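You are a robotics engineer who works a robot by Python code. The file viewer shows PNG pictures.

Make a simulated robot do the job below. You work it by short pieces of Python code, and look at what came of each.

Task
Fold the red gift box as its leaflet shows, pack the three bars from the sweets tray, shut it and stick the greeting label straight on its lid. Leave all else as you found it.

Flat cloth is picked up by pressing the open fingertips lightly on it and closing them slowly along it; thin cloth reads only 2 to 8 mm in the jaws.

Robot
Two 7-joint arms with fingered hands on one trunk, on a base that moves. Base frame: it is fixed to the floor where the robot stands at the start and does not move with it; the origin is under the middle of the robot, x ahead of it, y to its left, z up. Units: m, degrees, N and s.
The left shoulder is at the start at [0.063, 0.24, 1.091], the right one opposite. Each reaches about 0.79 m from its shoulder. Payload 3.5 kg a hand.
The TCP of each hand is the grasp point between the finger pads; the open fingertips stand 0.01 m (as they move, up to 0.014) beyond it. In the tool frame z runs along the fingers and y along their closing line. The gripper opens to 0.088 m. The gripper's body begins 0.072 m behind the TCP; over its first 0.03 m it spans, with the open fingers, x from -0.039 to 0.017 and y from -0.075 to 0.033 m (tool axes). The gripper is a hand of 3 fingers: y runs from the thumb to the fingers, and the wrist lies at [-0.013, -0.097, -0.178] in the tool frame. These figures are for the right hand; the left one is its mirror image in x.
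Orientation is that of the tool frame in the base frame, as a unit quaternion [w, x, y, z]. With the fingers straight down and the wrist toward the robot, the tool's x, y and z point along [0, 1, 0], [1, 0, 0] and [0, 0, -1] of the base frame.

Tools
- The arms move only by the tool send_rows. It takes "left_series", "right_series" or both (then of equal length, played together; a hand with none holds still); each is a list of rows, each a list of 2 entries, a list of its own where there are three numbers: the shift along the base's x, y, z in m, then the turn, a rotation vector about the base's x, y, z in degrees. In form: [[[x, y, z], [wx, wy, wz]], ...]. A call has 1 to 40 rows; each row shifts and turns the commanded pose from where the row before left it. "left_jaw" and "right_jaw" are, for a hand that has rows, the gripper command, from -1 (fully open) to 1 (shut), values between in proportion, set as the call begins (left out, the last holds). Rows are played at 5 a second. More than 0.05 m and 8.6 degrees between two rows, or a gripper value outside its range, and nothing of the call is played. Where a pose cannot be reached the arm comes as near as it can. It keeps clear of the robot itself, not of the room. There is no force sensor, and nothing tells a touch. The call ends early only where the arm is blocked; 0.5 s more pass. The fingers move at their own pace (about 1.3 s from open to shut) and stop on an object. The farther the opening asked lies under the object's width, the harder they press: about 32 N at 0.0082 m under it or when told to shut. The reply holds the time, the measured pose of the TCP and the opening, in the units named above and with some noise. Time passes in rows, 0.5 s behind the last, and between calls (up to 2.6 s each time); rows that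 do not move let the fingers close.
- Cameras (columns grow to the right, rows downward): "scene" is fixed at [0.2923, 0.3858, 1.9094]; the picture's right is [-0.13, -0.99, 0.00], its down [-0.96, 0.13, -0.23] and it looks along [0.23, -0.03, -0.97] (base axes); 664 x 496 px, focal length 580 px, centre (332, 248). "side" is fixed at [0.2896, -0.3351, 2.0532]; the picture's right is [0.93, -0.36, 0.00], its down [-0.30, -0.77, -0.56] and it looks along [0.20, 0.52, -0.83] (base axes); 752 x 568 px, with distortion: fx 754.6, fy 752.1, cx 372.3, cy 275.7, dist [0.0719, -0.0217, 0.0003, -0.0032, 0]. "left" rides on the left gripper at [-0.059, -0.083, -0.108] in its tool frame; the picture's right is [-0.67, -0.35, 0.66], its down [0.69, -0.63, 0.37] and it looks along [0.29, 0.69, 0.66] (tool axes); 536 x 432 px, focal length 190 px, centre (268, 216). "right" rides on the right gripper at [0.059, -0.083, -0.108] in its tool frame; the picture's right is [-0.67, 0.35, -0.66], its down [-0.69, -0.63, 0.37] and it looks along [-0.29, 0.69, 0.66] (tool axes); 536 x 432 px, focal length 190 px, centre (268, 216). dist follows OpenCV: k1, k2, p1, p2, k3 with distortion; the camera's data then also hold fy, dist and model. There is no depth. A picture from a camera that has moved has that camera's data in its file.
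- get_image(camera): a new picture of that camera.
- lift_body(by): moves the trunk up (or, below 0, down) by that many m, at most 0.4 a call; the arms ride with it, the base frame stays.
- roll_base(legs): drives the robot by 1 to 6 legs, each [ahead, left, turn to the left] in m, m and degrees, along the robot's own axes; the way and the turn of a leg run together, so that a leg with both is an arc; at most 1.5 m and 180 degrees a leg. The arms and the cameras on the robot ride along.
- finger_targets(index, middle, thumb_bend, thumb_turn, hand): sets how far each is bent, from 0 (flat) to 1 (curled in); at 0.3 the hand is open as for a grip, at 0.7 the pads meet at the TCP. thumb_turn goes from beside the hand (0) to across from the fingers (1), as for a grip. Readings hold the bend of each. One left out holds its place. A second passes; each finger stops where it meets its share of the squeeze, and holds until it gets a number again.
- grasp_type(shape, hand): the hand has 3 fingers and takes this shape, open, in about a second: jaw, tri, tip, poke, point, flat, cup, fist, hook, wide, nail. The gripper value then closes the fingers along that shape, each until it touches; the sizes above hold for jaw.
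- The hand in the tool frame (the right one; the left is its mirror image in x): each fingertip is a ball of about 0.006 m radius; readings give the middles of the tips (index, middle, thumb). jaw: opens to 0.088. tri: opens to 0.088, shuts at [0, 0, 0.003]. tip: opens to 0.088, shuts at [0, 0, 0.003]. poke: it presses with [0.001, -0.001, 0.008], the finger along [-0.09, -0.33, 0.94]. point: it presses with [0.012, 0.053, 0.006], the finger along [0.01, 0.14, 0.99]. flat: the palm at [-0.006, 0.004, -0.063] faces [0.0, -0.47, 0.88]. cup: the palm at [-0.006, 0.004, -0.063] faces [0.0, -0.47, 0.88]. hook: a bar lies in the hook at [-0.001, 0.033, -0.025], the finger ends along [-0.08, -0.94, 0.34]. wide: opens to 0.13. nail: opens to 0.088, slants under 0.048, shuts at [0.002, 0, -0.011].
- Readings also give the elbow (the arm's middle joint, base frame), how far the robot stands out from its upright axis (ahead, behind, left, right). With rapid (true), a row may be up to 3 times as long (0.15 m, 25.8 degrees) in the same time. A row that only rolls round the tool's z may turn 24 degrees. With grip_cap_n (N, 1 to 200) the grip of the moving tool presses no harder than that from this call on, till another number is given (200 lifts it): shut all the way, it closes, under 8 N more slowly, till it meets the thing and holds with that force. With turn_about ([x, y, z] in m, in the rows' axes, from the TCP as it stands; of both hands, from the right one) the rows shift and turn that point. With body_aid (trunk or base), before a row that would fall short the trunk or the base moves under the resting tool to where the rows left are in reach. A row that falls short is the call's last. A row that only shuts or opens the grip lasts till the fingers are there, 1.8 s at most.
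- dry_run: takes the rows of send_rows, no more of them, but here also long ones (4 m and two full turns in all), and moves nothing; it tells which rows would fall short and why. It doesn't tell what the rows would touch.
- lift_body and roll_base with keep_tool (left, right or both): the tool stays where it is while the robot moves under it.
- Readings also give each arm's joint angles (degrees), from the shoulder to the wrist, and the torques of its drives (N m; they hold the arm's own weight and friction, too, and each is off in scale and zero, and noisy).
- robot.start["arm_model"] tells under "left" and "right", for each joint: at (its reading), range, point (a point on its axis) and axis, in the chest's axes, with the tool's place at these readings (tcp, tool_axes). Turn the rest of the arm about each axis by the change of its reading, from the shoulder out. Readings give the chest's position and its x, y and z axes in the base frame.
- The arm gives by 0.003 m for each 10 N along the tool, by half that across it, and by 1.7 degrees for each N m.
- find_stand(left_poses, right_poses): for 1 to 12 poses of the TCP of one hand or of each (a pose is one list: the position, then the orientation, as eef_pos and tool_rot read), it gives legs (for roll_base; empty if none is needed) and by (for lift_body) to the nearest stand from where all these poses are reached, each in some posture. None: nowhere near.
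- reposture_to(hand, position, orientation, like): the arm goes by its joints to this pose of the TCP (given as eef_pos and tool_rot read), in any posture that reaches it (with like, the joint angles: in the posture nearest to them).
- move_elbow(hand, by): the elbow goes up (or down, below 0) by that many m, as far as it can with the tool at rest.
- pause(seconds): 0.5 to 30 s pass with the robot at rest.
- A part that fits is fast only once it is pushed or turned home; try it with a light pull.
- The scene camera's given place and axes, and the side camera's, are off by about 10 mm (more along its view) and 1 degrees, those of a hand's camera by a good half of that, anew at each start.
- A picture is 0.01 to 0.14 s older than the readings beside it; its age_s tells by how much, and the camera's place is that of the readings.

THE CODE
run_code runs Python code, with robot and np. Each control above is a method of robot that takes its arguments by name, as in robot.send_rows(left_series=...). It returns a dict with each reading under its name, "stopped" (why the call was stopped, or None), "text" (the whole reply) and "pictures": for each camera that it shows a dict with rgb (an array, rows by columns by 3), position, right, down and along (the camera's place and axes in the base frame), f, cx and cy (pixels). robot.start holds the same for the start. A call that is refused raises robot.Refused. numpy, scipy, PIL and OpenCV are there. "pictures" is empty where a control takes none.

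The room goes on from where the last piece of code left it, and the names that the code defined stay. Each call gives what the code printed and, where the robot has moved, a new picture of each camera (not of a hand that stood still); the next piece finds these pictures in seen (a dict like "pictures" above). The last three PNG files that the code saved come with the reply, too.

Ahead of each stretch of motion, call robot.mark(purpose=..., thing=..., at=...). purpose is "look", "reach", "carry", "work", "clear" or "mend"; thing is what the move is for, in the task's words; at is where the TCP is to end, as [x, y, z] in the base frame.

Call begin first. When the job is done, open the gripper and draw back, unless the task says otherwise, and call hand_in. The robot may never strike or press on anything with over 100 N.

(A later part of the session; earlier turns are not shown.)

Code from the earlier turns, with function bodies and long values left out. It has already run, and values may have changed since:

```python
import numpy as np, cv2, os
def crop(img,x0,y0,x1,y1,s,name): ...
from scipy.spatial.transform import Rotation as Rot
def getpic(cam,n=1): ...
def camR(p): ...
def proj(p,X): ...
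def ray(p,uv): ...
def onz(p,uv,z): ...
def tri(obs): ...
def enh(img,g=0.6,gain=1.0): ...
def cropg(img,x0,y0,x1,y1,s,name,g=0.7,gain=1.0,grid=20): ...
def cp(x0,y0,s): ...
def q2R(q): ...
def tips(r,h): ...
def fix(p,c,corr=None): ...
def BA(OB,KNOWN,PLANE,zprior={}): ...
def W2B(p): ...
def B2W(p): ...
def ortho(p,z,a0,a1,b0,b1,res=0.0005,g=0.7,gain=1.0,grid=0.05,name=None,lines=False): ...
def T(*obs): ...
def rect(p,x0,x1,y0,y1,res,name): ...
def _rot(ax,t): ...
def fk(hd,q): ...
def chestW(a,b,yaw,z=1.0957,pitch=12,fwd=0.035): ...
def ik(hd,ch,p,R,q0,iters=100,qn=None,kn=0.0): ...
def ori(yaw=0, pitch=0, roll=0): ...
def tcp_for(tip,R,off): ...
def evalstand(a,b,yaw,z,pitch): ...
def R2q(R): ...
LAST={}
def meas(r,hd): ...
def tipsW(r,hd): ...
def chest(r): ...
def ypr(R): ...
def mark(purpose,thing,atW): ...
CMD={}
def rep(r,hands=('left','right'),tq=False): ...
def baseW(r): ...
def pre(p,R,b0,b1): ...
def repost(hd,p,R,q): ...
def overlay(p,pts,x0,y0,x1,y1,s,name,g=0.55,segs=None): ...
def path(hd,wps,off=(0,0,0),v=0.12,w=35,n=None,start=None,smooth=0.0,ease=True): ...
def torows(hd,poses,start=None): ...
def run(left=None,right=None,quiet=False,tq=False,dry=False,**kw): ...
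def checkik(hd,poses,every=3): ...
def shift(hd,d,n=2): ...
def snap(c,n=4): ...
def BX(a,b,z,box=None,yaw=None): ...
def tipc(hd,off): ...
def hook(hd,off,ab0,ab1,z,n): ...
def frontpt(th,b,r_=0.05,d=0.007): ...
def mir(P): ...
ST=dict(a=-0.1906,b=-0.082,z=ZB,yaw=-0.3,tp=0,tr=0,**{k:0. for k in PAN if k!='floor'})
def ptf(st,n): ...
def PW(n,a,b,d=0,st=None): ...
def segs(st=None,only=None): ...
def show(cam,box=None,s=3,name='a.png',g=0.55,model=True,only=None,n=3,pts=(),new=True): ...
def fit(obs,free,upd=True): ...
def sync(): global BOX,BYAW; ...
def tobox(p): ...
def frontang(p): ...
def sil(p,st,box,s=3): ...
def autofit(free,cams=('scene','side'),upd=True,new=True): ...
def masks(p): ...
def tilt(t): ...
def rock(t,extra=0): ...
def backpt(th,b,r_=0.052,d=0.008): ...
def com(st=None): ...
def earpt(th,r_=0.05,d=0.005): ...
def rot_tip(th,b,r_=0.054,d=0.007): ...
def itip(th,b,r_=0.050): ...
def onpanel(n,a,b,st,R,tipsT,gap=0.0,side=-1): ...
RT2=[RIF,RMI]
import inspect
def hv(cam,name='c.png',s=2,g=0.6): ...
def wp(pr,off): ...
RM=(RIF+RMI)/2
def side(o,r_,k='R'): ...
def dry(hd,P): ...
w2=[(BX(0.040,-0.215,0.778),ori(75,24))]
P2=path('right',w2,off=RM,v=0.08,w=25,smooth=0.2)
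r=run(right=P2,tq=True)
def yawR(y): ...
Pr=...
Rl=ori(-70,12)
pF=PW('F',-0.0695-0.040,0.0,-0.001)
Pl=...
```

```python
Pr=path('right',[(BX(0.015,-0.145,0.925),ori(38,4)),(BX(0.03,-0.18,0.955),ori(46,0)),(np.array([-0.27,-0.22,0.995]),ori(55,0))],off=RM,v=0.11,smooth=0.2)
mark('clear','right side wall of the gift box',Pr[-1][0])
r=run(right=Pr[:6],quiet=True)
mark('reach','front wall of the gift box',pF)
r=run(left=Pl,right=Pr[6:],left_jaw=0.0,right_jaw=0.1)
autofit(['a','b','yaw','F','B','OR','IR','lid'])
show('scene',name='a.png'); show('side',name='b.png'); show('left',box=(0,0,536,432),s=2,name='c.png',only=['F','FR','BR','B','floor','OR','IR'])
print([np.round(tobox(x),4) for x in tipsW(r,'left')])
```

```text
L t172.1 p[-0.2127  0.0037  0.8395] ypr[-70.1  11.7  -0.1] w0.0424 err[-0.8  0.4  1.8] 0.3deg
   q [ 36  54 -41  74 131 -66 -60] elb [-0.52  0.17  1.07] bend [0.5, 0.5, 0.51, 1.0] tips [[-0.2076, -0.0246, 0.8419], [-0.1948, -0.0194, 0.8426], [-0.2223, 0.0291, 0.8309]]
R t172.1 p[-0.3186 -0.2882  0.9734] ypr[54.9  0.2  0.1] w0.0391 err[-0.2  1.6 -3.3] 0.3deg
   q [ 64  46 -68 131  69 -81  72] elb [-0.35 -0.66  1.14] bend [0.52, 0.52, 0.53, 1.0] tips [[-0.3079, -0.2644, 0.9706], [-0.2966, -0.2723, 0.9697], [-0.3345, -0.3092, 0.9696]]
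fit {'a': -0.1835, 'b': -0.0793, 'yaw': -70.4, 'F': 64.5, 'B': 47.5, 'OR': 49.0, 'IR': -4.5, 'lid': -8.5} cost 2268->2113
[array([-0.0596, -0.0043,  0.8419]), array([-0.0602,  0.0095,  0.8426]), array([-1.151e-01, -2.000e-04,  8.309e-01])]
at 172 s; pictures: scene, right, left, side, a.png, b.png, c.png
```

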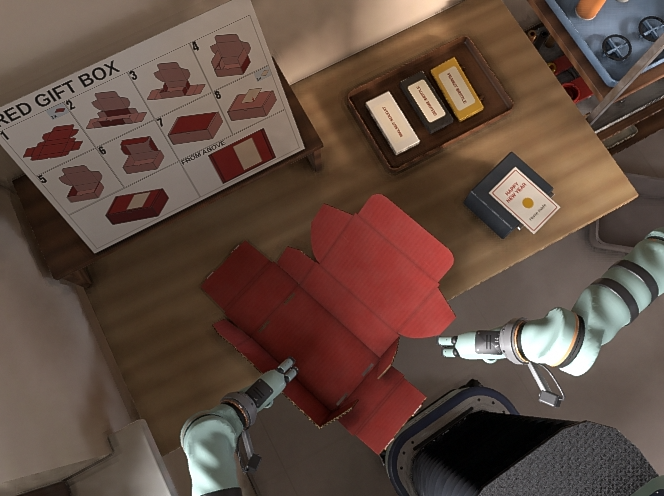

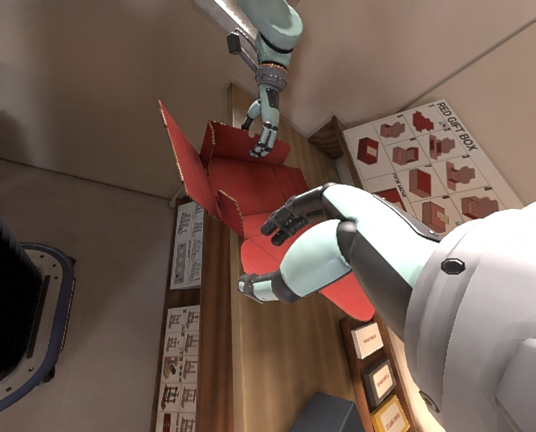

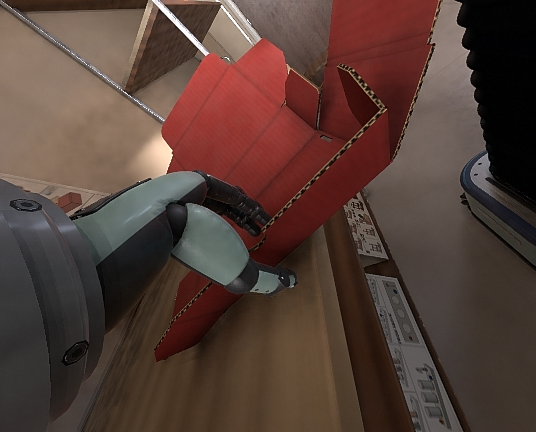

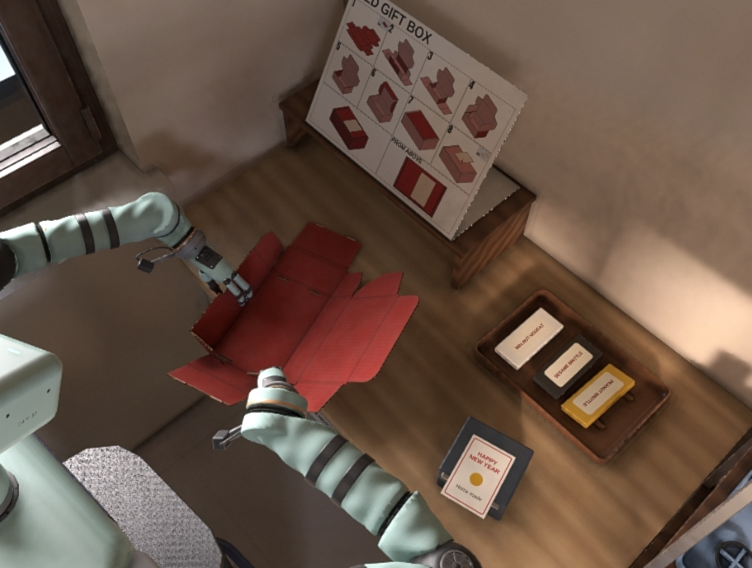

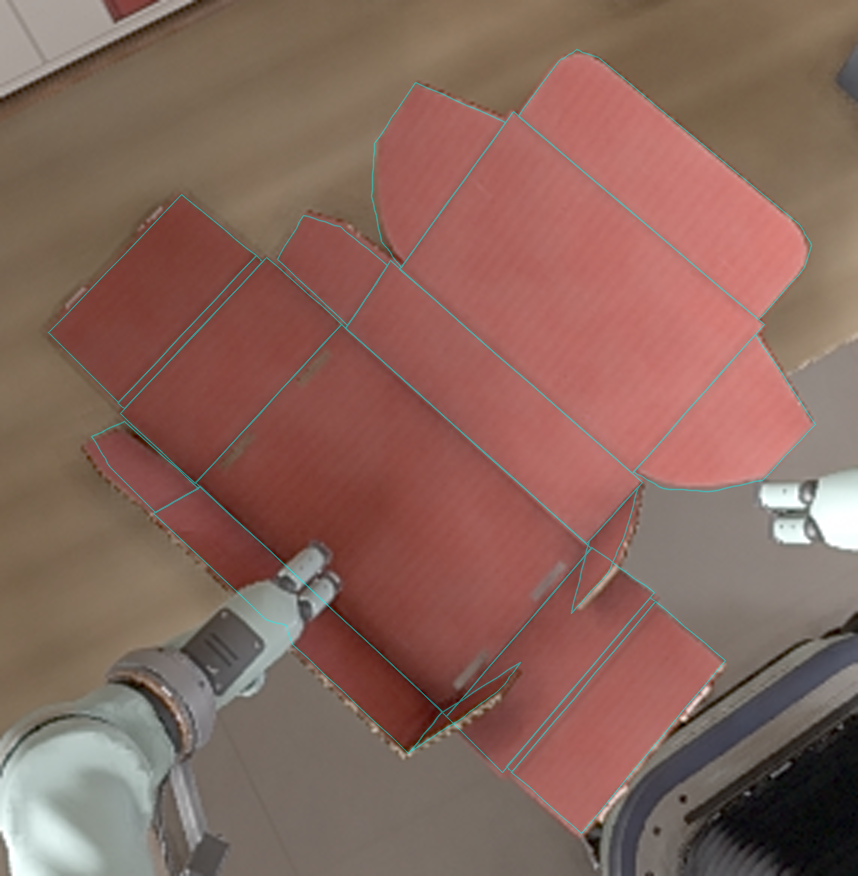

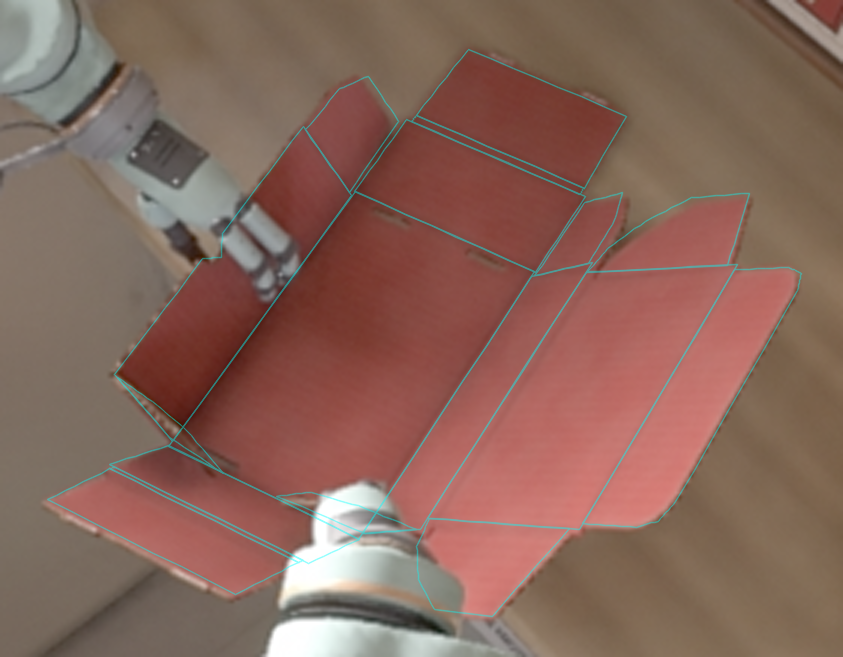

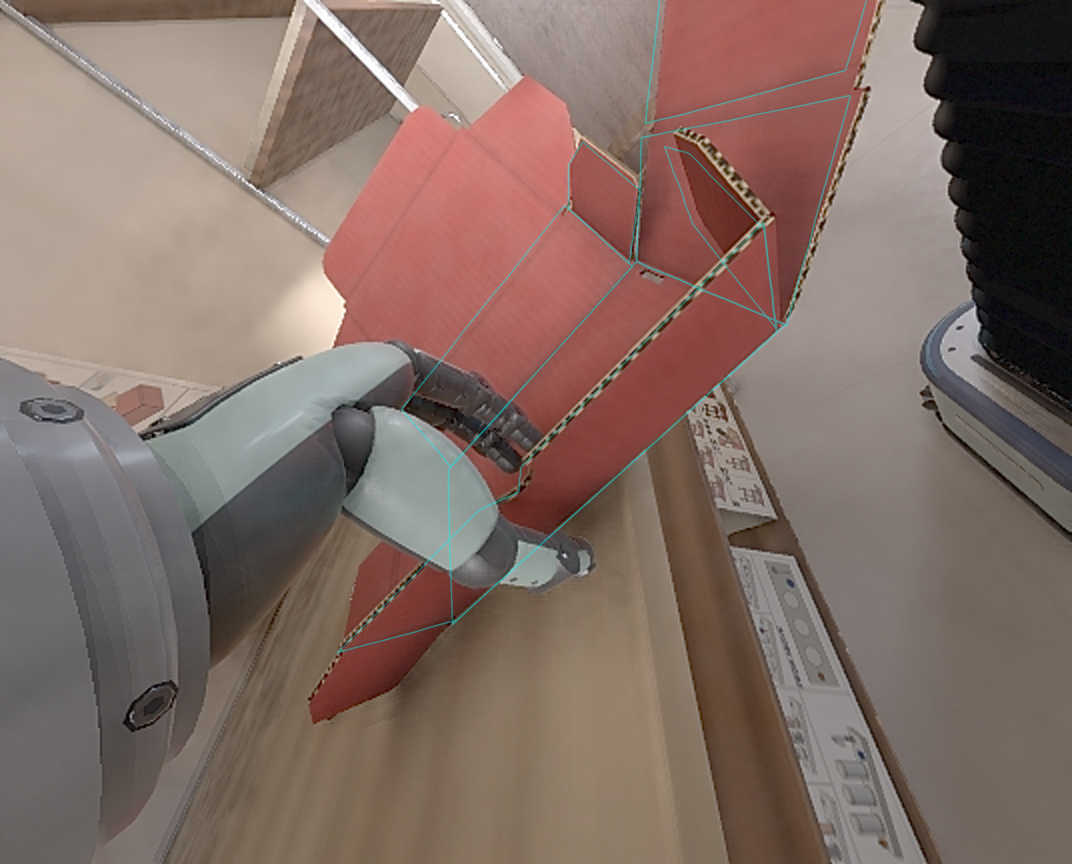

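```python
def earR(n,st,lean,sg=1,flat=0.0):
    Rp,t=ptf(dict(ST,**st),n); y=sg*Rp[:,2]; y=y*np.array([1,1,1-flat]); y/=np.linalg.norm(y)
    z=np.array([0,0,-1.0]); z-=y*(z@y); z/=np.linalg.norm(z)
    R=np.column_stack([np.cross(y,z),y,z]); return R@Rot.from_euler('y',lean,degrees=True).as_matrix()
tgt=dict(a=-0.180,b=-0.215,yaw=8.0)
w=[]
for s in np.linspace(0,1,7)[1:]:
    st=dict(ST); st.update({k:ST[k]+(tgt[k]-ST[k])*s for k in tgt}); st['a']+=0.012*np.sin(np.pi*s)
    w.append((PW('F',-0.0695-0.040,0.0,-0.001,st),ori(st['yaw']+6*min(1,3*s),12)))
Pl=path('left',w,v=0.08,w=22,smooth=0.3)
Rr=earR('BR',tgt,-10,flat=0.6); print(ypr(Rr),np.round(yawR(-8)@Rr[:,2],2))
pE=PW('BR',0.0695+0.028,-0.105-0.043,-0.001,dict(ST,**tgt)); print(np.round(pE,3))
Pr=path('right',[(pE-0.085*Rr[:,2],Rr)],n=len(Pl)-8); Pr=[CMD['right']]*8+Pr
print(len(Pl)); checkik('left',Pl); checkik('right',Pr+[(pE,Rr)])
print('wrist',[np.round(p+R@np.array([0.013,-0.097,-0.178]),3) for p,R in Pl[::5]+[Pl[-1]]])
print('wrist',[np.round(p+R@np.array([-0.013,-0.097,-0.178]),3) for p,R in Pr[::5]+[Pr[-1]]])
```

```text
[109.9   4.7 -10. ] [ 0.15  0.12 -0.98]
[-0.106 -0.324  0.85 ]
24
left ik err 0.0001 margin 24 [ 10.   1. -41. 108.  -5. -95.  79.] end [ 10.   1. -41. 108.  -5. -95.  79.] elbow [-0.61 -0.07  0.92]
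right ik err 0.0000 margin 13 [ 65.  46. -67. 131.  70. -81.  72.] end [ 64.  24. -56.  42. 129. -77. -75.] elbow [-0.33 -0.56  1.09]
wrist [array([-0.252,  0.126,  0.992]), array([-0.296,  0.079,  0.992]), array([-0.344,  0.   ,  0.992]), array([-0.381, -0.106,  0.992]), array([-0.396, -0.203,  0.992]), array([-0.398, -0.246,  0.992])]
wrist [array([-0.363, -0.377,  1.155]), array([-0.363, -0.377,  1.155]), array([-0.325, -0.391,  1.146]), array([-0.232, -0.42 ,  1.127]), array([-0.136, -0.44 ,  1.11 ]), array([-0.095, -0.446,  1.103])]
at 172 s; pictures: none, as the robot has not moved
```

```python
mark('carry','gift box blank',Pl[-1][0])
r=run(left=[CMD['left']]*2,left_jaw=1.0)
r=run(left=Pl,right=Pr)
ST.update(tgt); sync()
autofit(['a','b','yaw','F','B','OR','lid','BR'])
show('scene',name='a.png'); show('side',name='b.png'); show('right',box=(0,0,536,432),s=2,name='c.png',only=['F','FR','BR','B','floor','OR','IR'])
```

```text
L t174.5 p[-0.2122  0.0053  0.8404] ypr[-70.1  11.9  -0. ] w0.0000 err[-0.3  2.   2.7] 0.2deg
   q [ 36  54 -41  74 132 -66 -60] elb [-0.52  0.17  1.07] bend [0.7, 0.71, 0.7, 1.0] tips [[-0.2156, -0.0003, 0.8381], [-0.2021, 0.0038, 0.8383], [-0.2146, 0.0098, 0.8374]]
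L t180.3 p[-0.2678 -0.2272  0.8411] ypr[14.  12.2  0.1] w0.0000 err[-1.  -0.   3.4] 0.3deg
   q [  13    6  -44  109    0 -100   86] elb [-0.6  -0.05  0.92] bend [0.71, 0.71, 0.7, 1.0] tips [[-0.2641, -0.231, 0.8387], [-0.2654, -0.2162, 0.8392], [-0.2733, -0.2272, 0.8373]]
R t180.3 p[-0.116  -0.3336  0.9304] ypr[109.8   5.   -9.8] w0.0391 err[ 1.2  2.2 -3.3] 0.4deg
   q [ 66  35 -56  62 130 -79 -60] elb [-0.33 -0.61  1.13] bend [0.52, 0.52, 0.53, 1.0] tips [[-0.1292, -0.3109, 0.9289], [-0.1163, -0.3062, 0.9304], [-0.1071, -0.3579, 0.9243]]
fit {'a': -0.1895, 'b': -0.2175, 'yaw': 8.4, 'F': 78.0, 'B': 46.0, 'OR': 44.5, 'lid': -4.5, 'BR': 73.0} cost 8438->3750
at 180 s; pictures: scene, right, left, side, a.png, b.png, c.png
```

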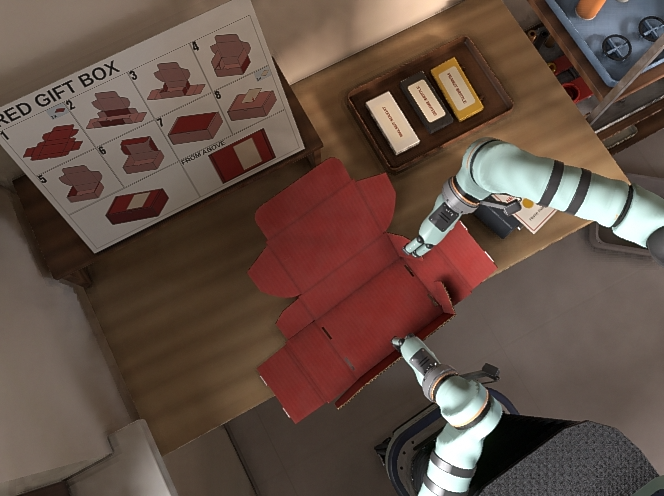

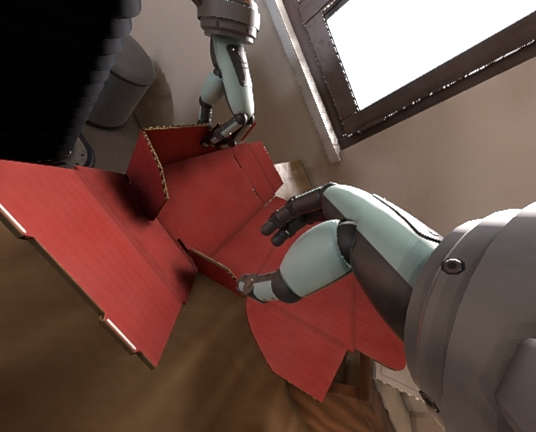

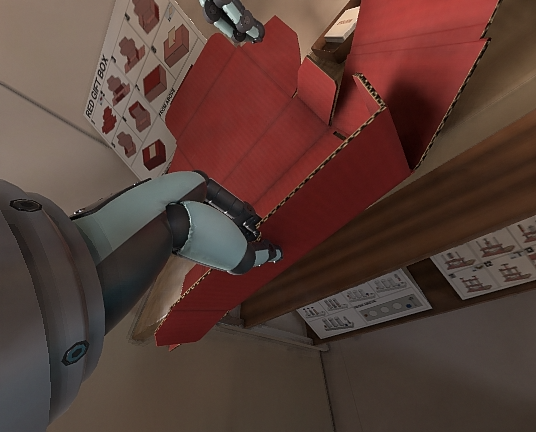

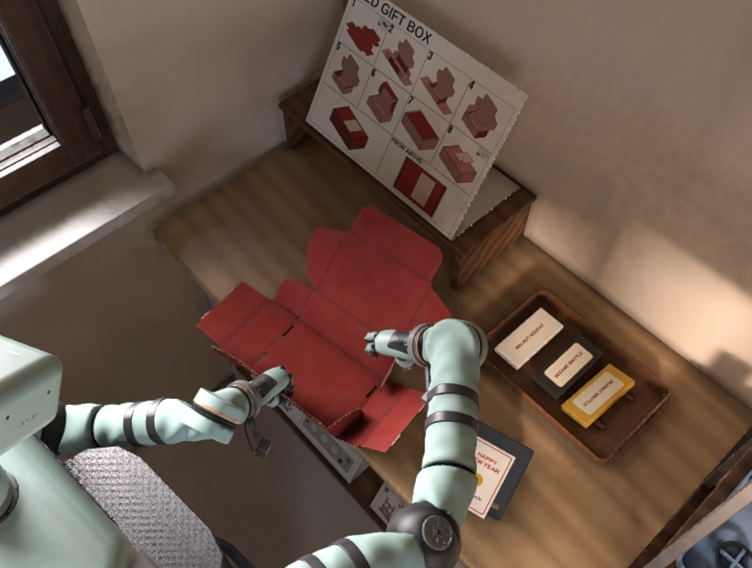

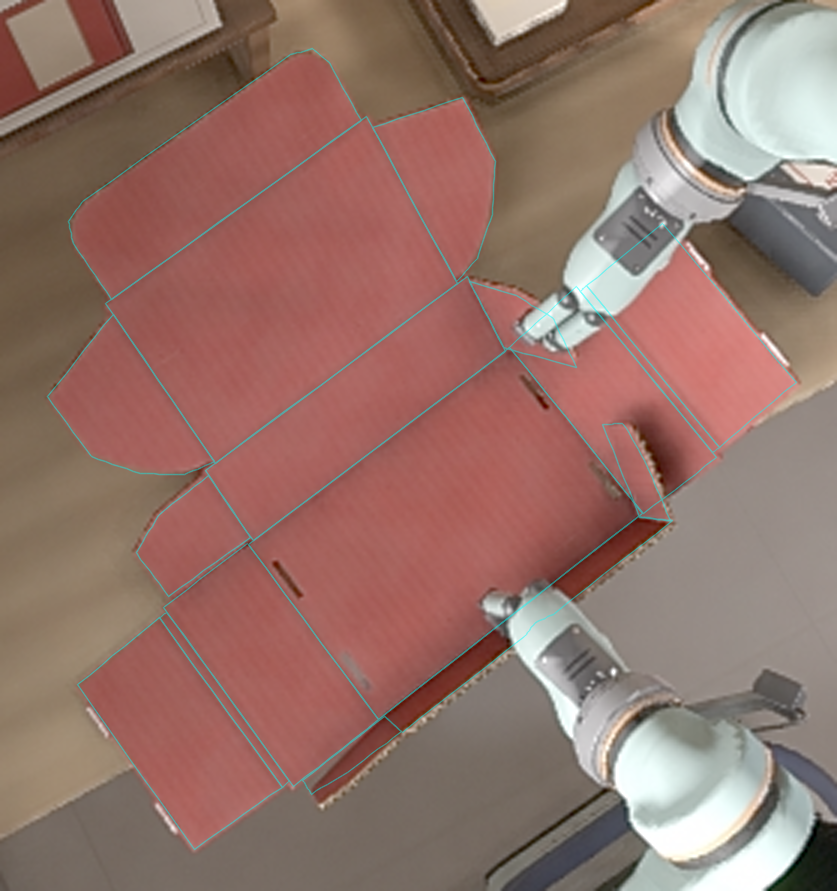

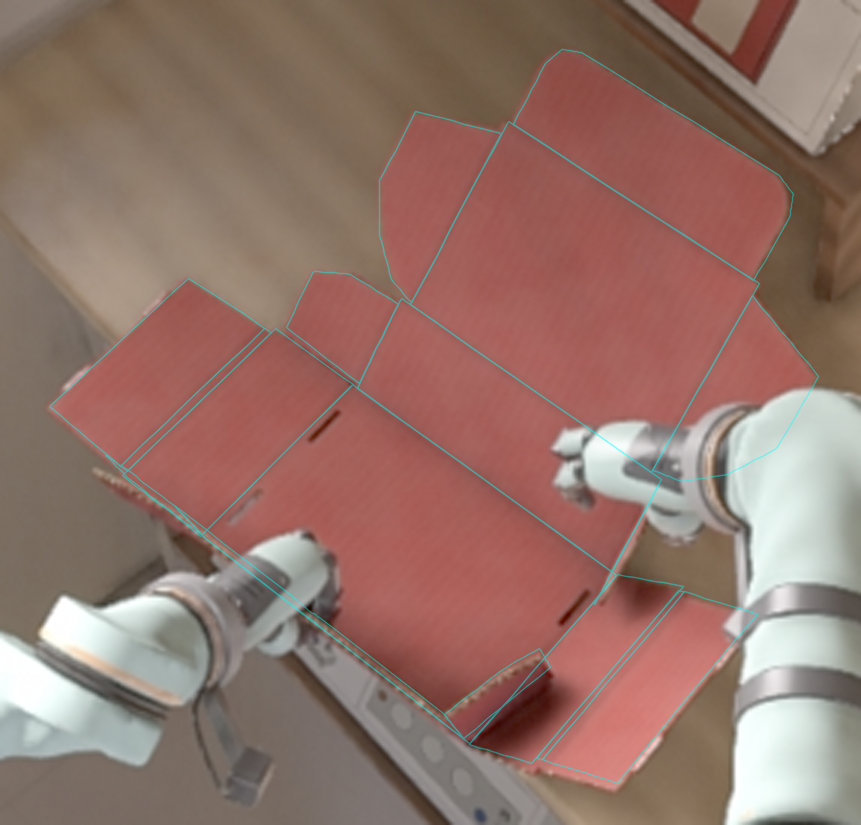

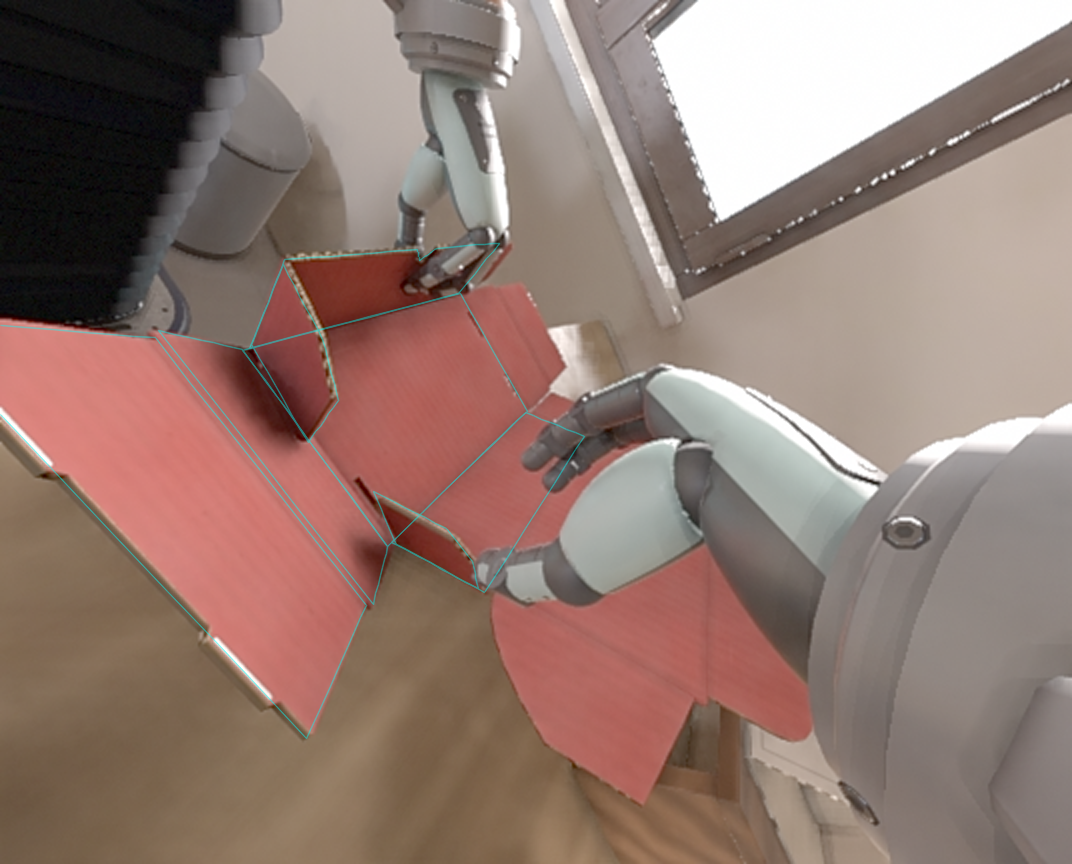

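```python
Rr=earR('BR',{},-10,flat=0.6)
pE=PW('BR',0.0695+0.028,-0.105-0.043,-0.001)+[0,0,0.002]
Pr=path('right',[(pE-0.045*Rr[:,2],Rr),(pE,Rr)],v=0.08,smooth=0.15)
w=[]
for B_,e_,l_,f_ in [(60,79,-13,0.5),(75,90,-16,0.3),(87,105,-19,0.1),(94,118,-20,0)]:
    st=dict(B=B_,BR=e_); w.append((PW('BR',0.0695+0.028,-0.105-0.043,-0.001,dict(ST,**st))+[0,0,0.002],earR('BR',st,l_,flat=f_)))
Pe=path('right',w,start=Pr[-1],v=0.04,w=22,smooth=0.2)
print([ (np.round(tobox(p),3),ypr(R)) for p,R in w]); print(len(Pr),len(Pe)); checkik('right',Pr+Pe)
mark('reach','right back ear of the gift box',pE)
r=run(right=Pr)
show('right',box=(120,140,400,400),s=4,name='c.png',only=['BR','B','OR']); show('left',box=(200,0,500,220),s=4,name='a.png',only=['BR','B','OR'])
print([np.round(tobox(x),4) for x in tipsW(r,'right')])
```

```text
[(array([ 0.047, -0.114,  0.849]), array([107.4,   2.8, -13. ])), (array([ 0.035, -0.106,  0.842]), array([ 98.4,   0. , -16. ])), (array([ 0.029, -0.095,  0.834]), array([ 83.7,  -0.7, -19. ])), (array([ 0.029, -0.086,  0.829]), array([ 69.8,   2. , -20. ]))]
7 14
right ik err 0.0002 margin 34 [ 66.  34. -56.  60. 130. -79. -61.] end [ 52.  32. -65.  85.  52. -48.  10.] elbow [-0.37 -0.62  1.06]
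R t182.1 p[-0.1151 -0.3268  0.8509] ypr[109.8   5.   -9.8] w0.0391 err[-2.  -0.8 -1.6] 0.3deg
   q [ 62  26 -55  47 127 -76 -72] elb [-0.34 -0.57  1.09] bend [0.52, 0.52, 0.53, 1.0] tips [[-0.1283, -0.3042, 0.8494], [-0.1154, -0.2995, 0.8509], [-0.1062, -0.3512, 0.8448]]
[array([ 0.0478, -0.0947,  0.8494]), array([ 0.0613, -0.092 ,  0.8509]), array([ 0.0627, -0.1445,  0.8448])]
at 182 s; pictures: scene, right, side, c.png, a.png
```

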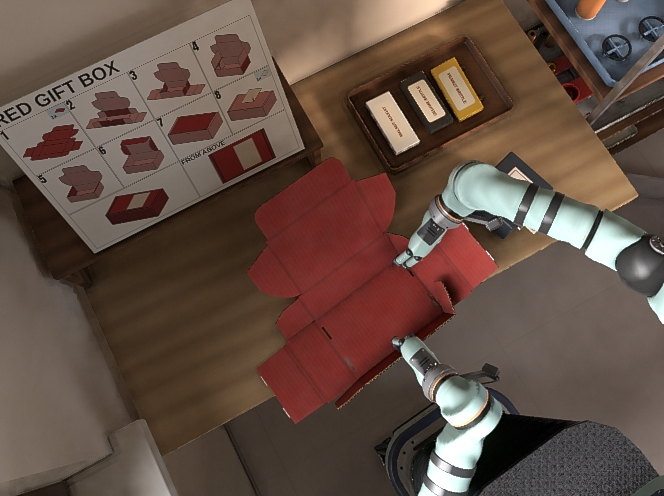

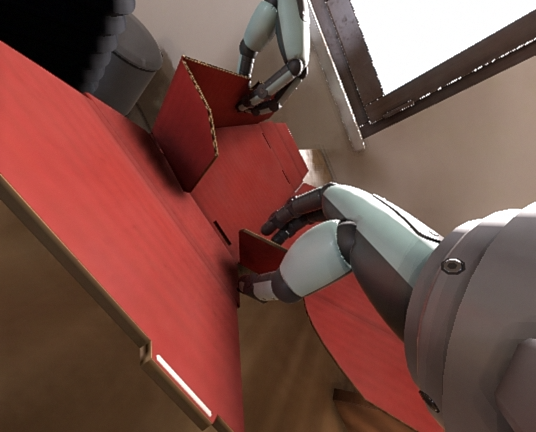

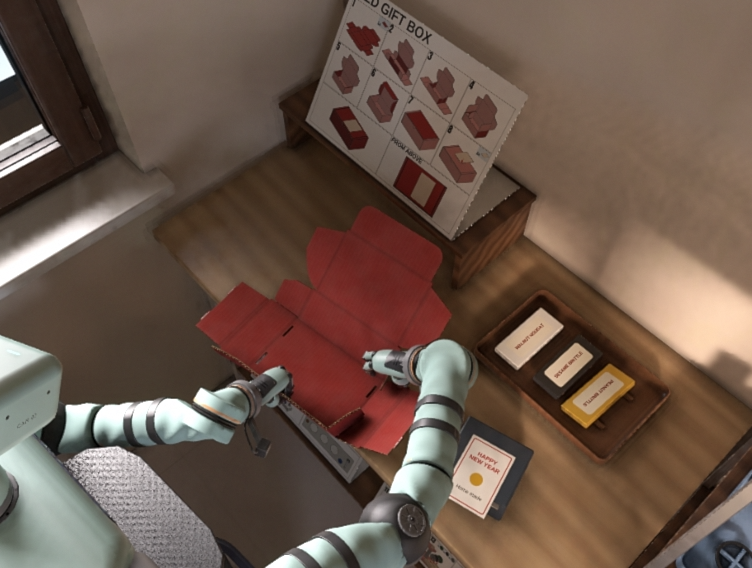

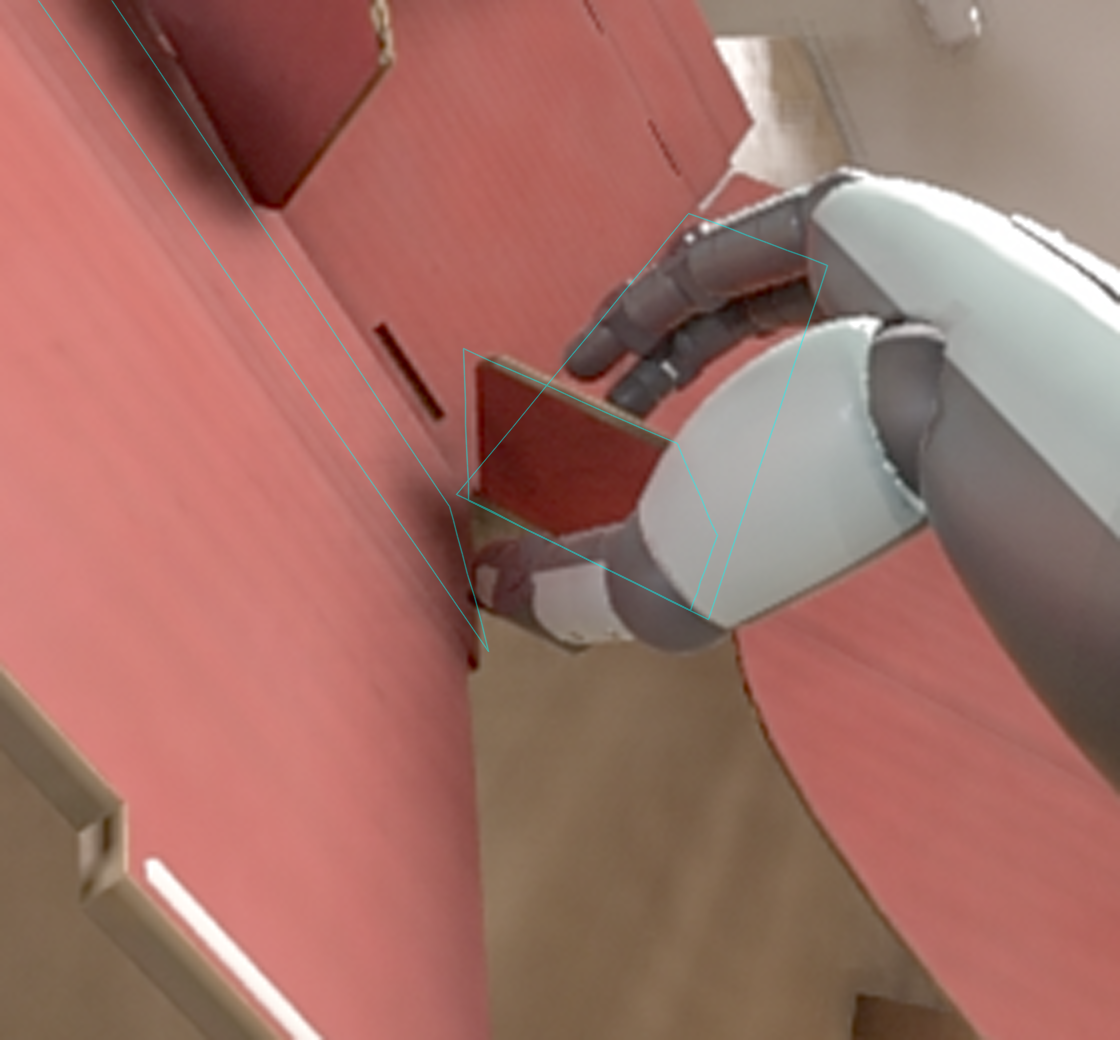

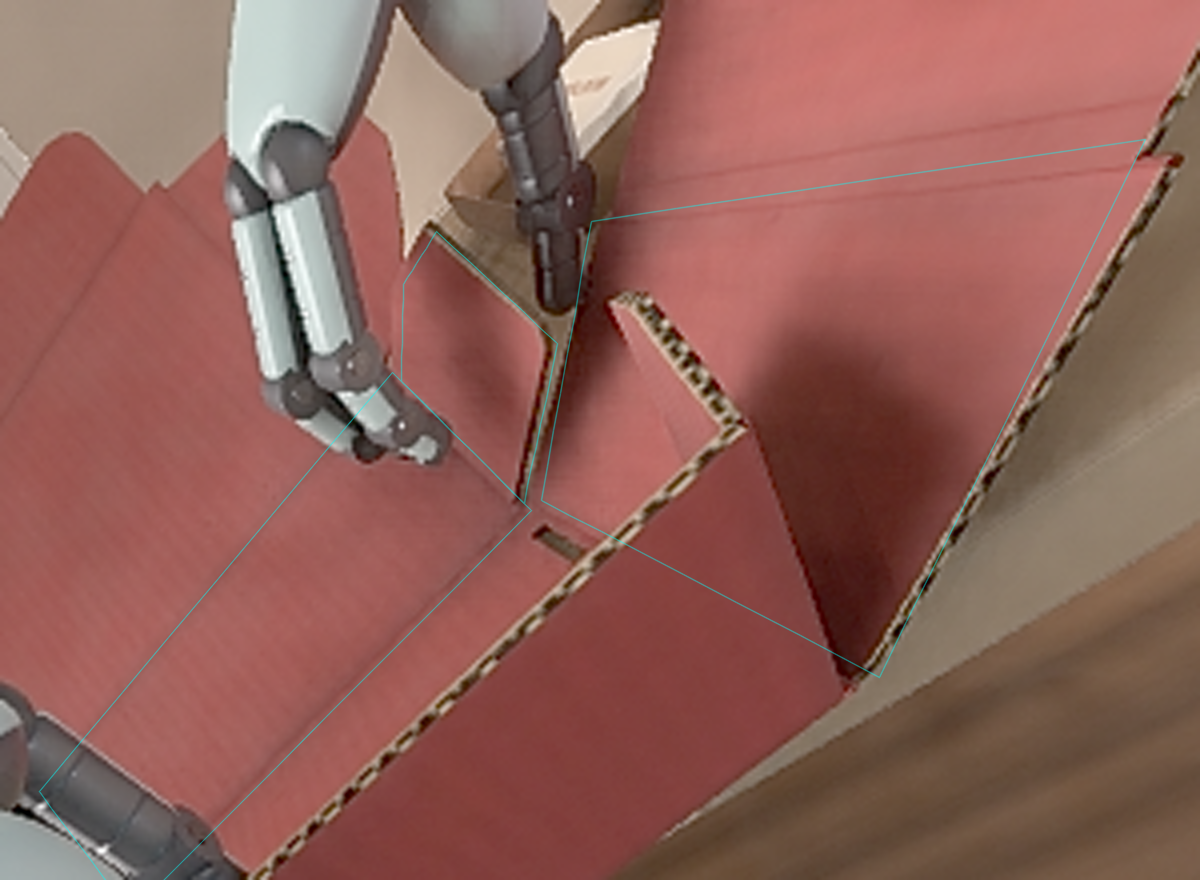

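```python
mark('work','back wall of the gift box',Pe[-1][0])
r=run(right=[CMD['right']]*2,right_jaw=1.0,grip_cap_n=14)
r=run(right=Pe,tq=True)
ST.update(B=93,BR=118,FL=-6)
autofit(['a','b','yaw','F','B','OR','lid','FL'])
show('scene',name='a.png'); show('side',name='b.png'); show('left',box=(130,0,500,330),s=3,name='c.png',only=['BR','B','OR','floor','F','FR'])
print([np.round(tobox(x),4) for x in tipsW(r,'right')])
```

```text
R t184.6 p[-0.1151 -0.3256  0.85  ] ypr[109.8   5.1  -9.9] w0.0000 err[-1.9  0.4 -2.5] 0.4deg
   q [ 62  26 -55  47 127 -76 -72] elb [-0.34 -0.57  1.09] bend [0.7, 0.71, 0.7, 1.0] tips [[-0.1216, -0.3246, 0.8454], [-0.1089, -0.3181, 0.8487], [-0.112, -0.3318, 0.8466]]
R t187.9 p[-0.1472 -0.2968  0.8278] ypr[ 69.9   2.4 -20.3] w0.0000 err[ 0.8  1.2 -1.5] 0.5deg
   q [ 51  32 -64  86  51 -48   9] elb [-0.38 -0.62  1.05] bend [0.7, 0.71, 0.7, 1.0] tips [[-0.1479, -0.2931, 0.8222], [-0.1368, -0.2962, 0.8281], [-0.1476, -0.3034, 0.8257]]
   tq [7.13, 2.16, 3.4, 1.61, 0.12, 0.34, 0.19]
fit {'a': -0.1895, 'b': -0.2185, 'yaw': 8.1, 'F': 78.5, 'B': 93.0, 'OR': 42.0, 'lid': -4.5, 'FL': -7.0} cost 2124->1775
[array([ 0.0306, -0.0798,  0.8222]), array([ 0.0411, -0.0844,  0.8281]), array([ 0.0295, -0.09  ,  0.8257])]
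at 188 s; pictures: scene, right, side, a.png, b.png, c.png
```

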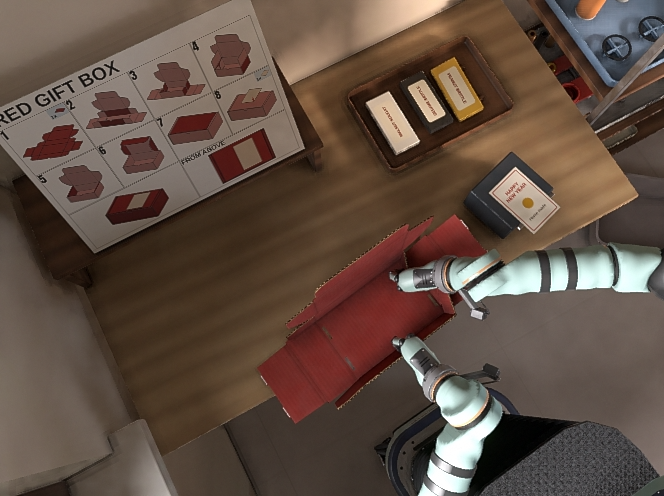

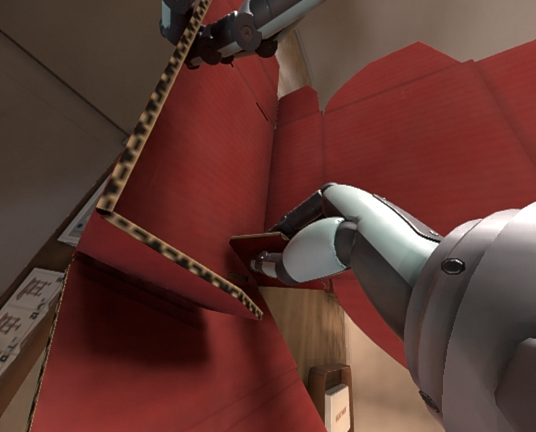

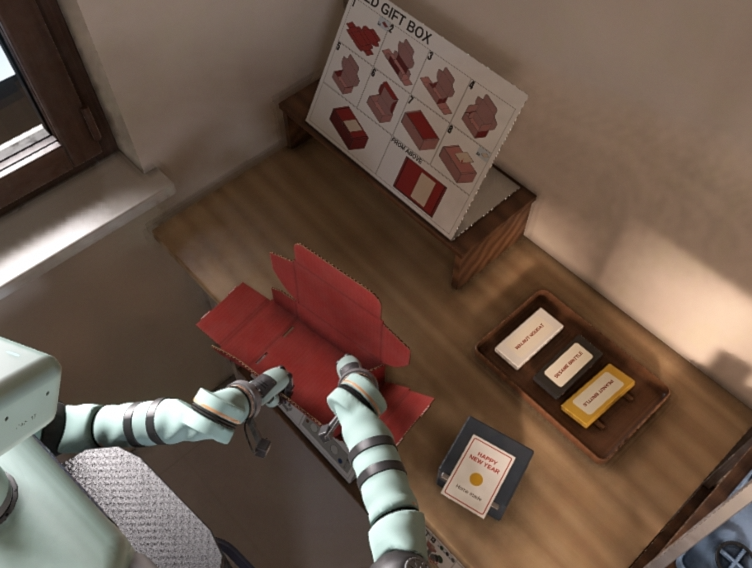

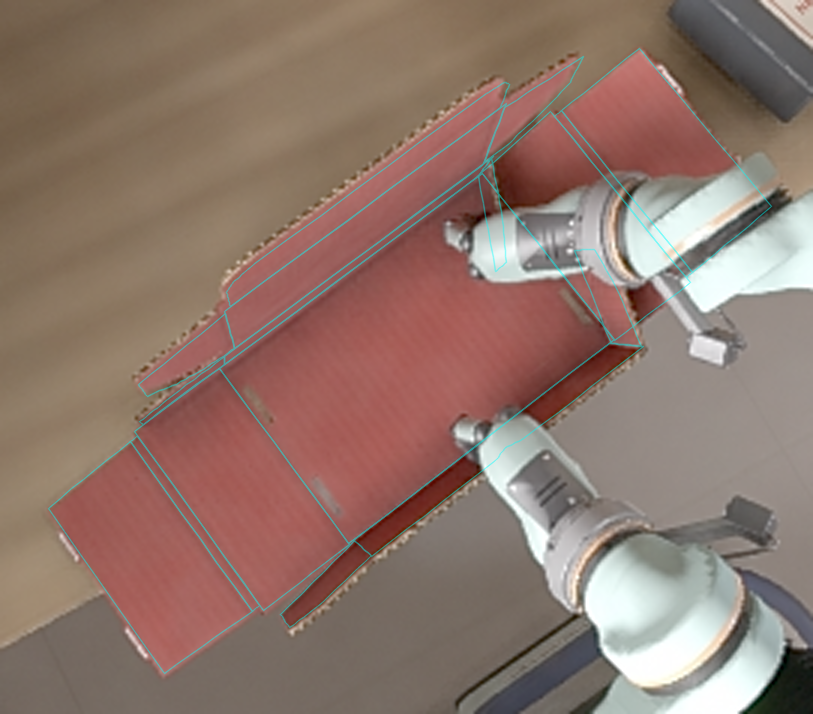

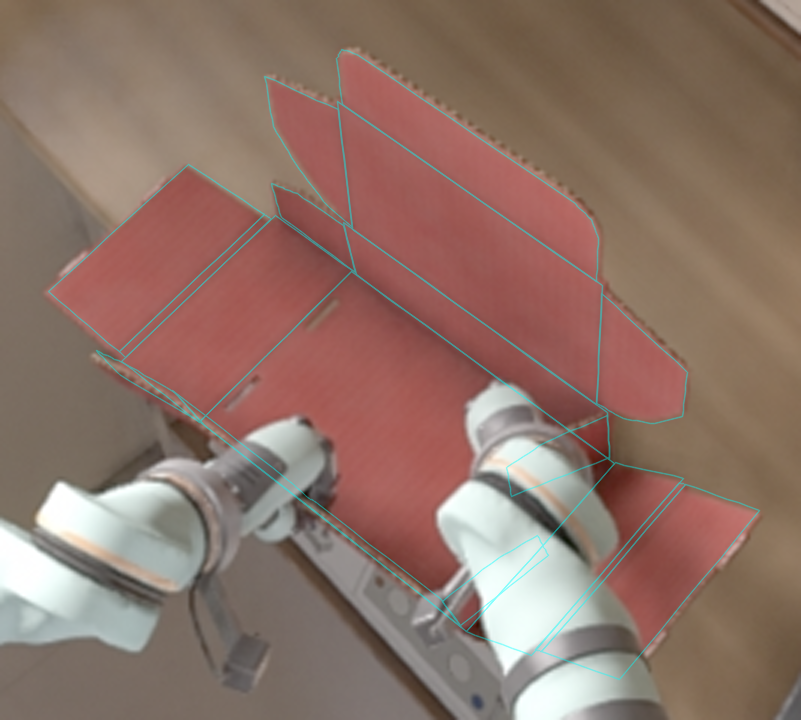

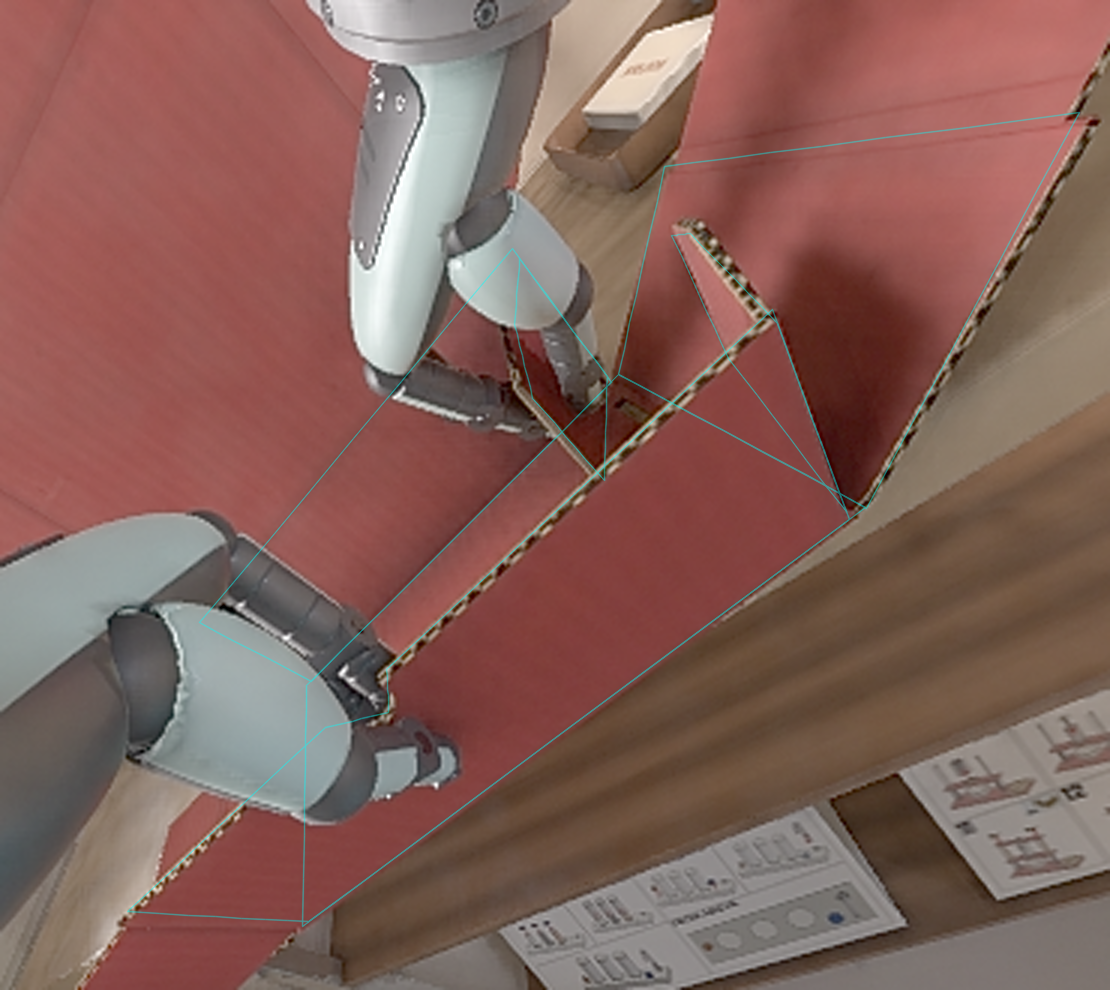

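```python
t0=np.array(LAST['r']['right_joint torques'])
mark('work','back wall of the gift box',CMD['right'][0]-[0,0,0.008])
r=run(right=shift('right',[0,0,-0.008],2),right_jaw=1.0,grip_cap_n=200,tq=True)
def force(hd,r,t0):
    ch=chest(r); q=np.array(r[hd+'_joint angles']); x,Rx,pts,axs=fk(hd,q); J=np.cross(axs,x-pts)@ch[1].T
    return np.round(np.linalg.lstsq(J,np.array(r[hd+'_joint torques'])-t0,rcond=None)[0],1)
print('force',force('right',r,t0), r['right_fingertips'])
autofit(['a','b','yaw','B','lid'])
show('left',box=(130,0,500,330),s=3,name='c.png',only=['BR','B','OR','floor','F','FR']); show('right',box=(100,60,400,360),s=3,name='a.png',only=['BR','B','OR','floor','F','FR'])
```

```text
R t188.8 p[-0.1495 -0.297   0.825 ] ypr[ 70.    2.6 -20.7] w0.0000 err[-1.5  1.   3.7] 0.9deg
   q [ 51  32 -64  85  50 -47   9] elb [-0.37 -0.62  1.05] bend [0.71, 0.71, 0.7, 1.0] tips [[-0.1509, -0.2929, 0.8206], [-0.1387, -0.2977, 0.8266], [-0.1507, -0.3027, 0.8229]]
   tq [3.11, 2.67, -0.49, -0.32, 0.57, -0.56, 0.23]
force [-0.5 -0.6 -8.9] [[0.0041, 0.0032, 0.0033], [-0.0103, 0.0029, 0.0023], [0.0, -0.0059, 0.002]]
fit {'a': -0.189, 'b': -0.2188, 'yaw': 8.4, 'B': 97.0, 'lid': -5.0} cost 4810->1803
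at 189 s; pictures: scene, right, side, c.png, a.png
```

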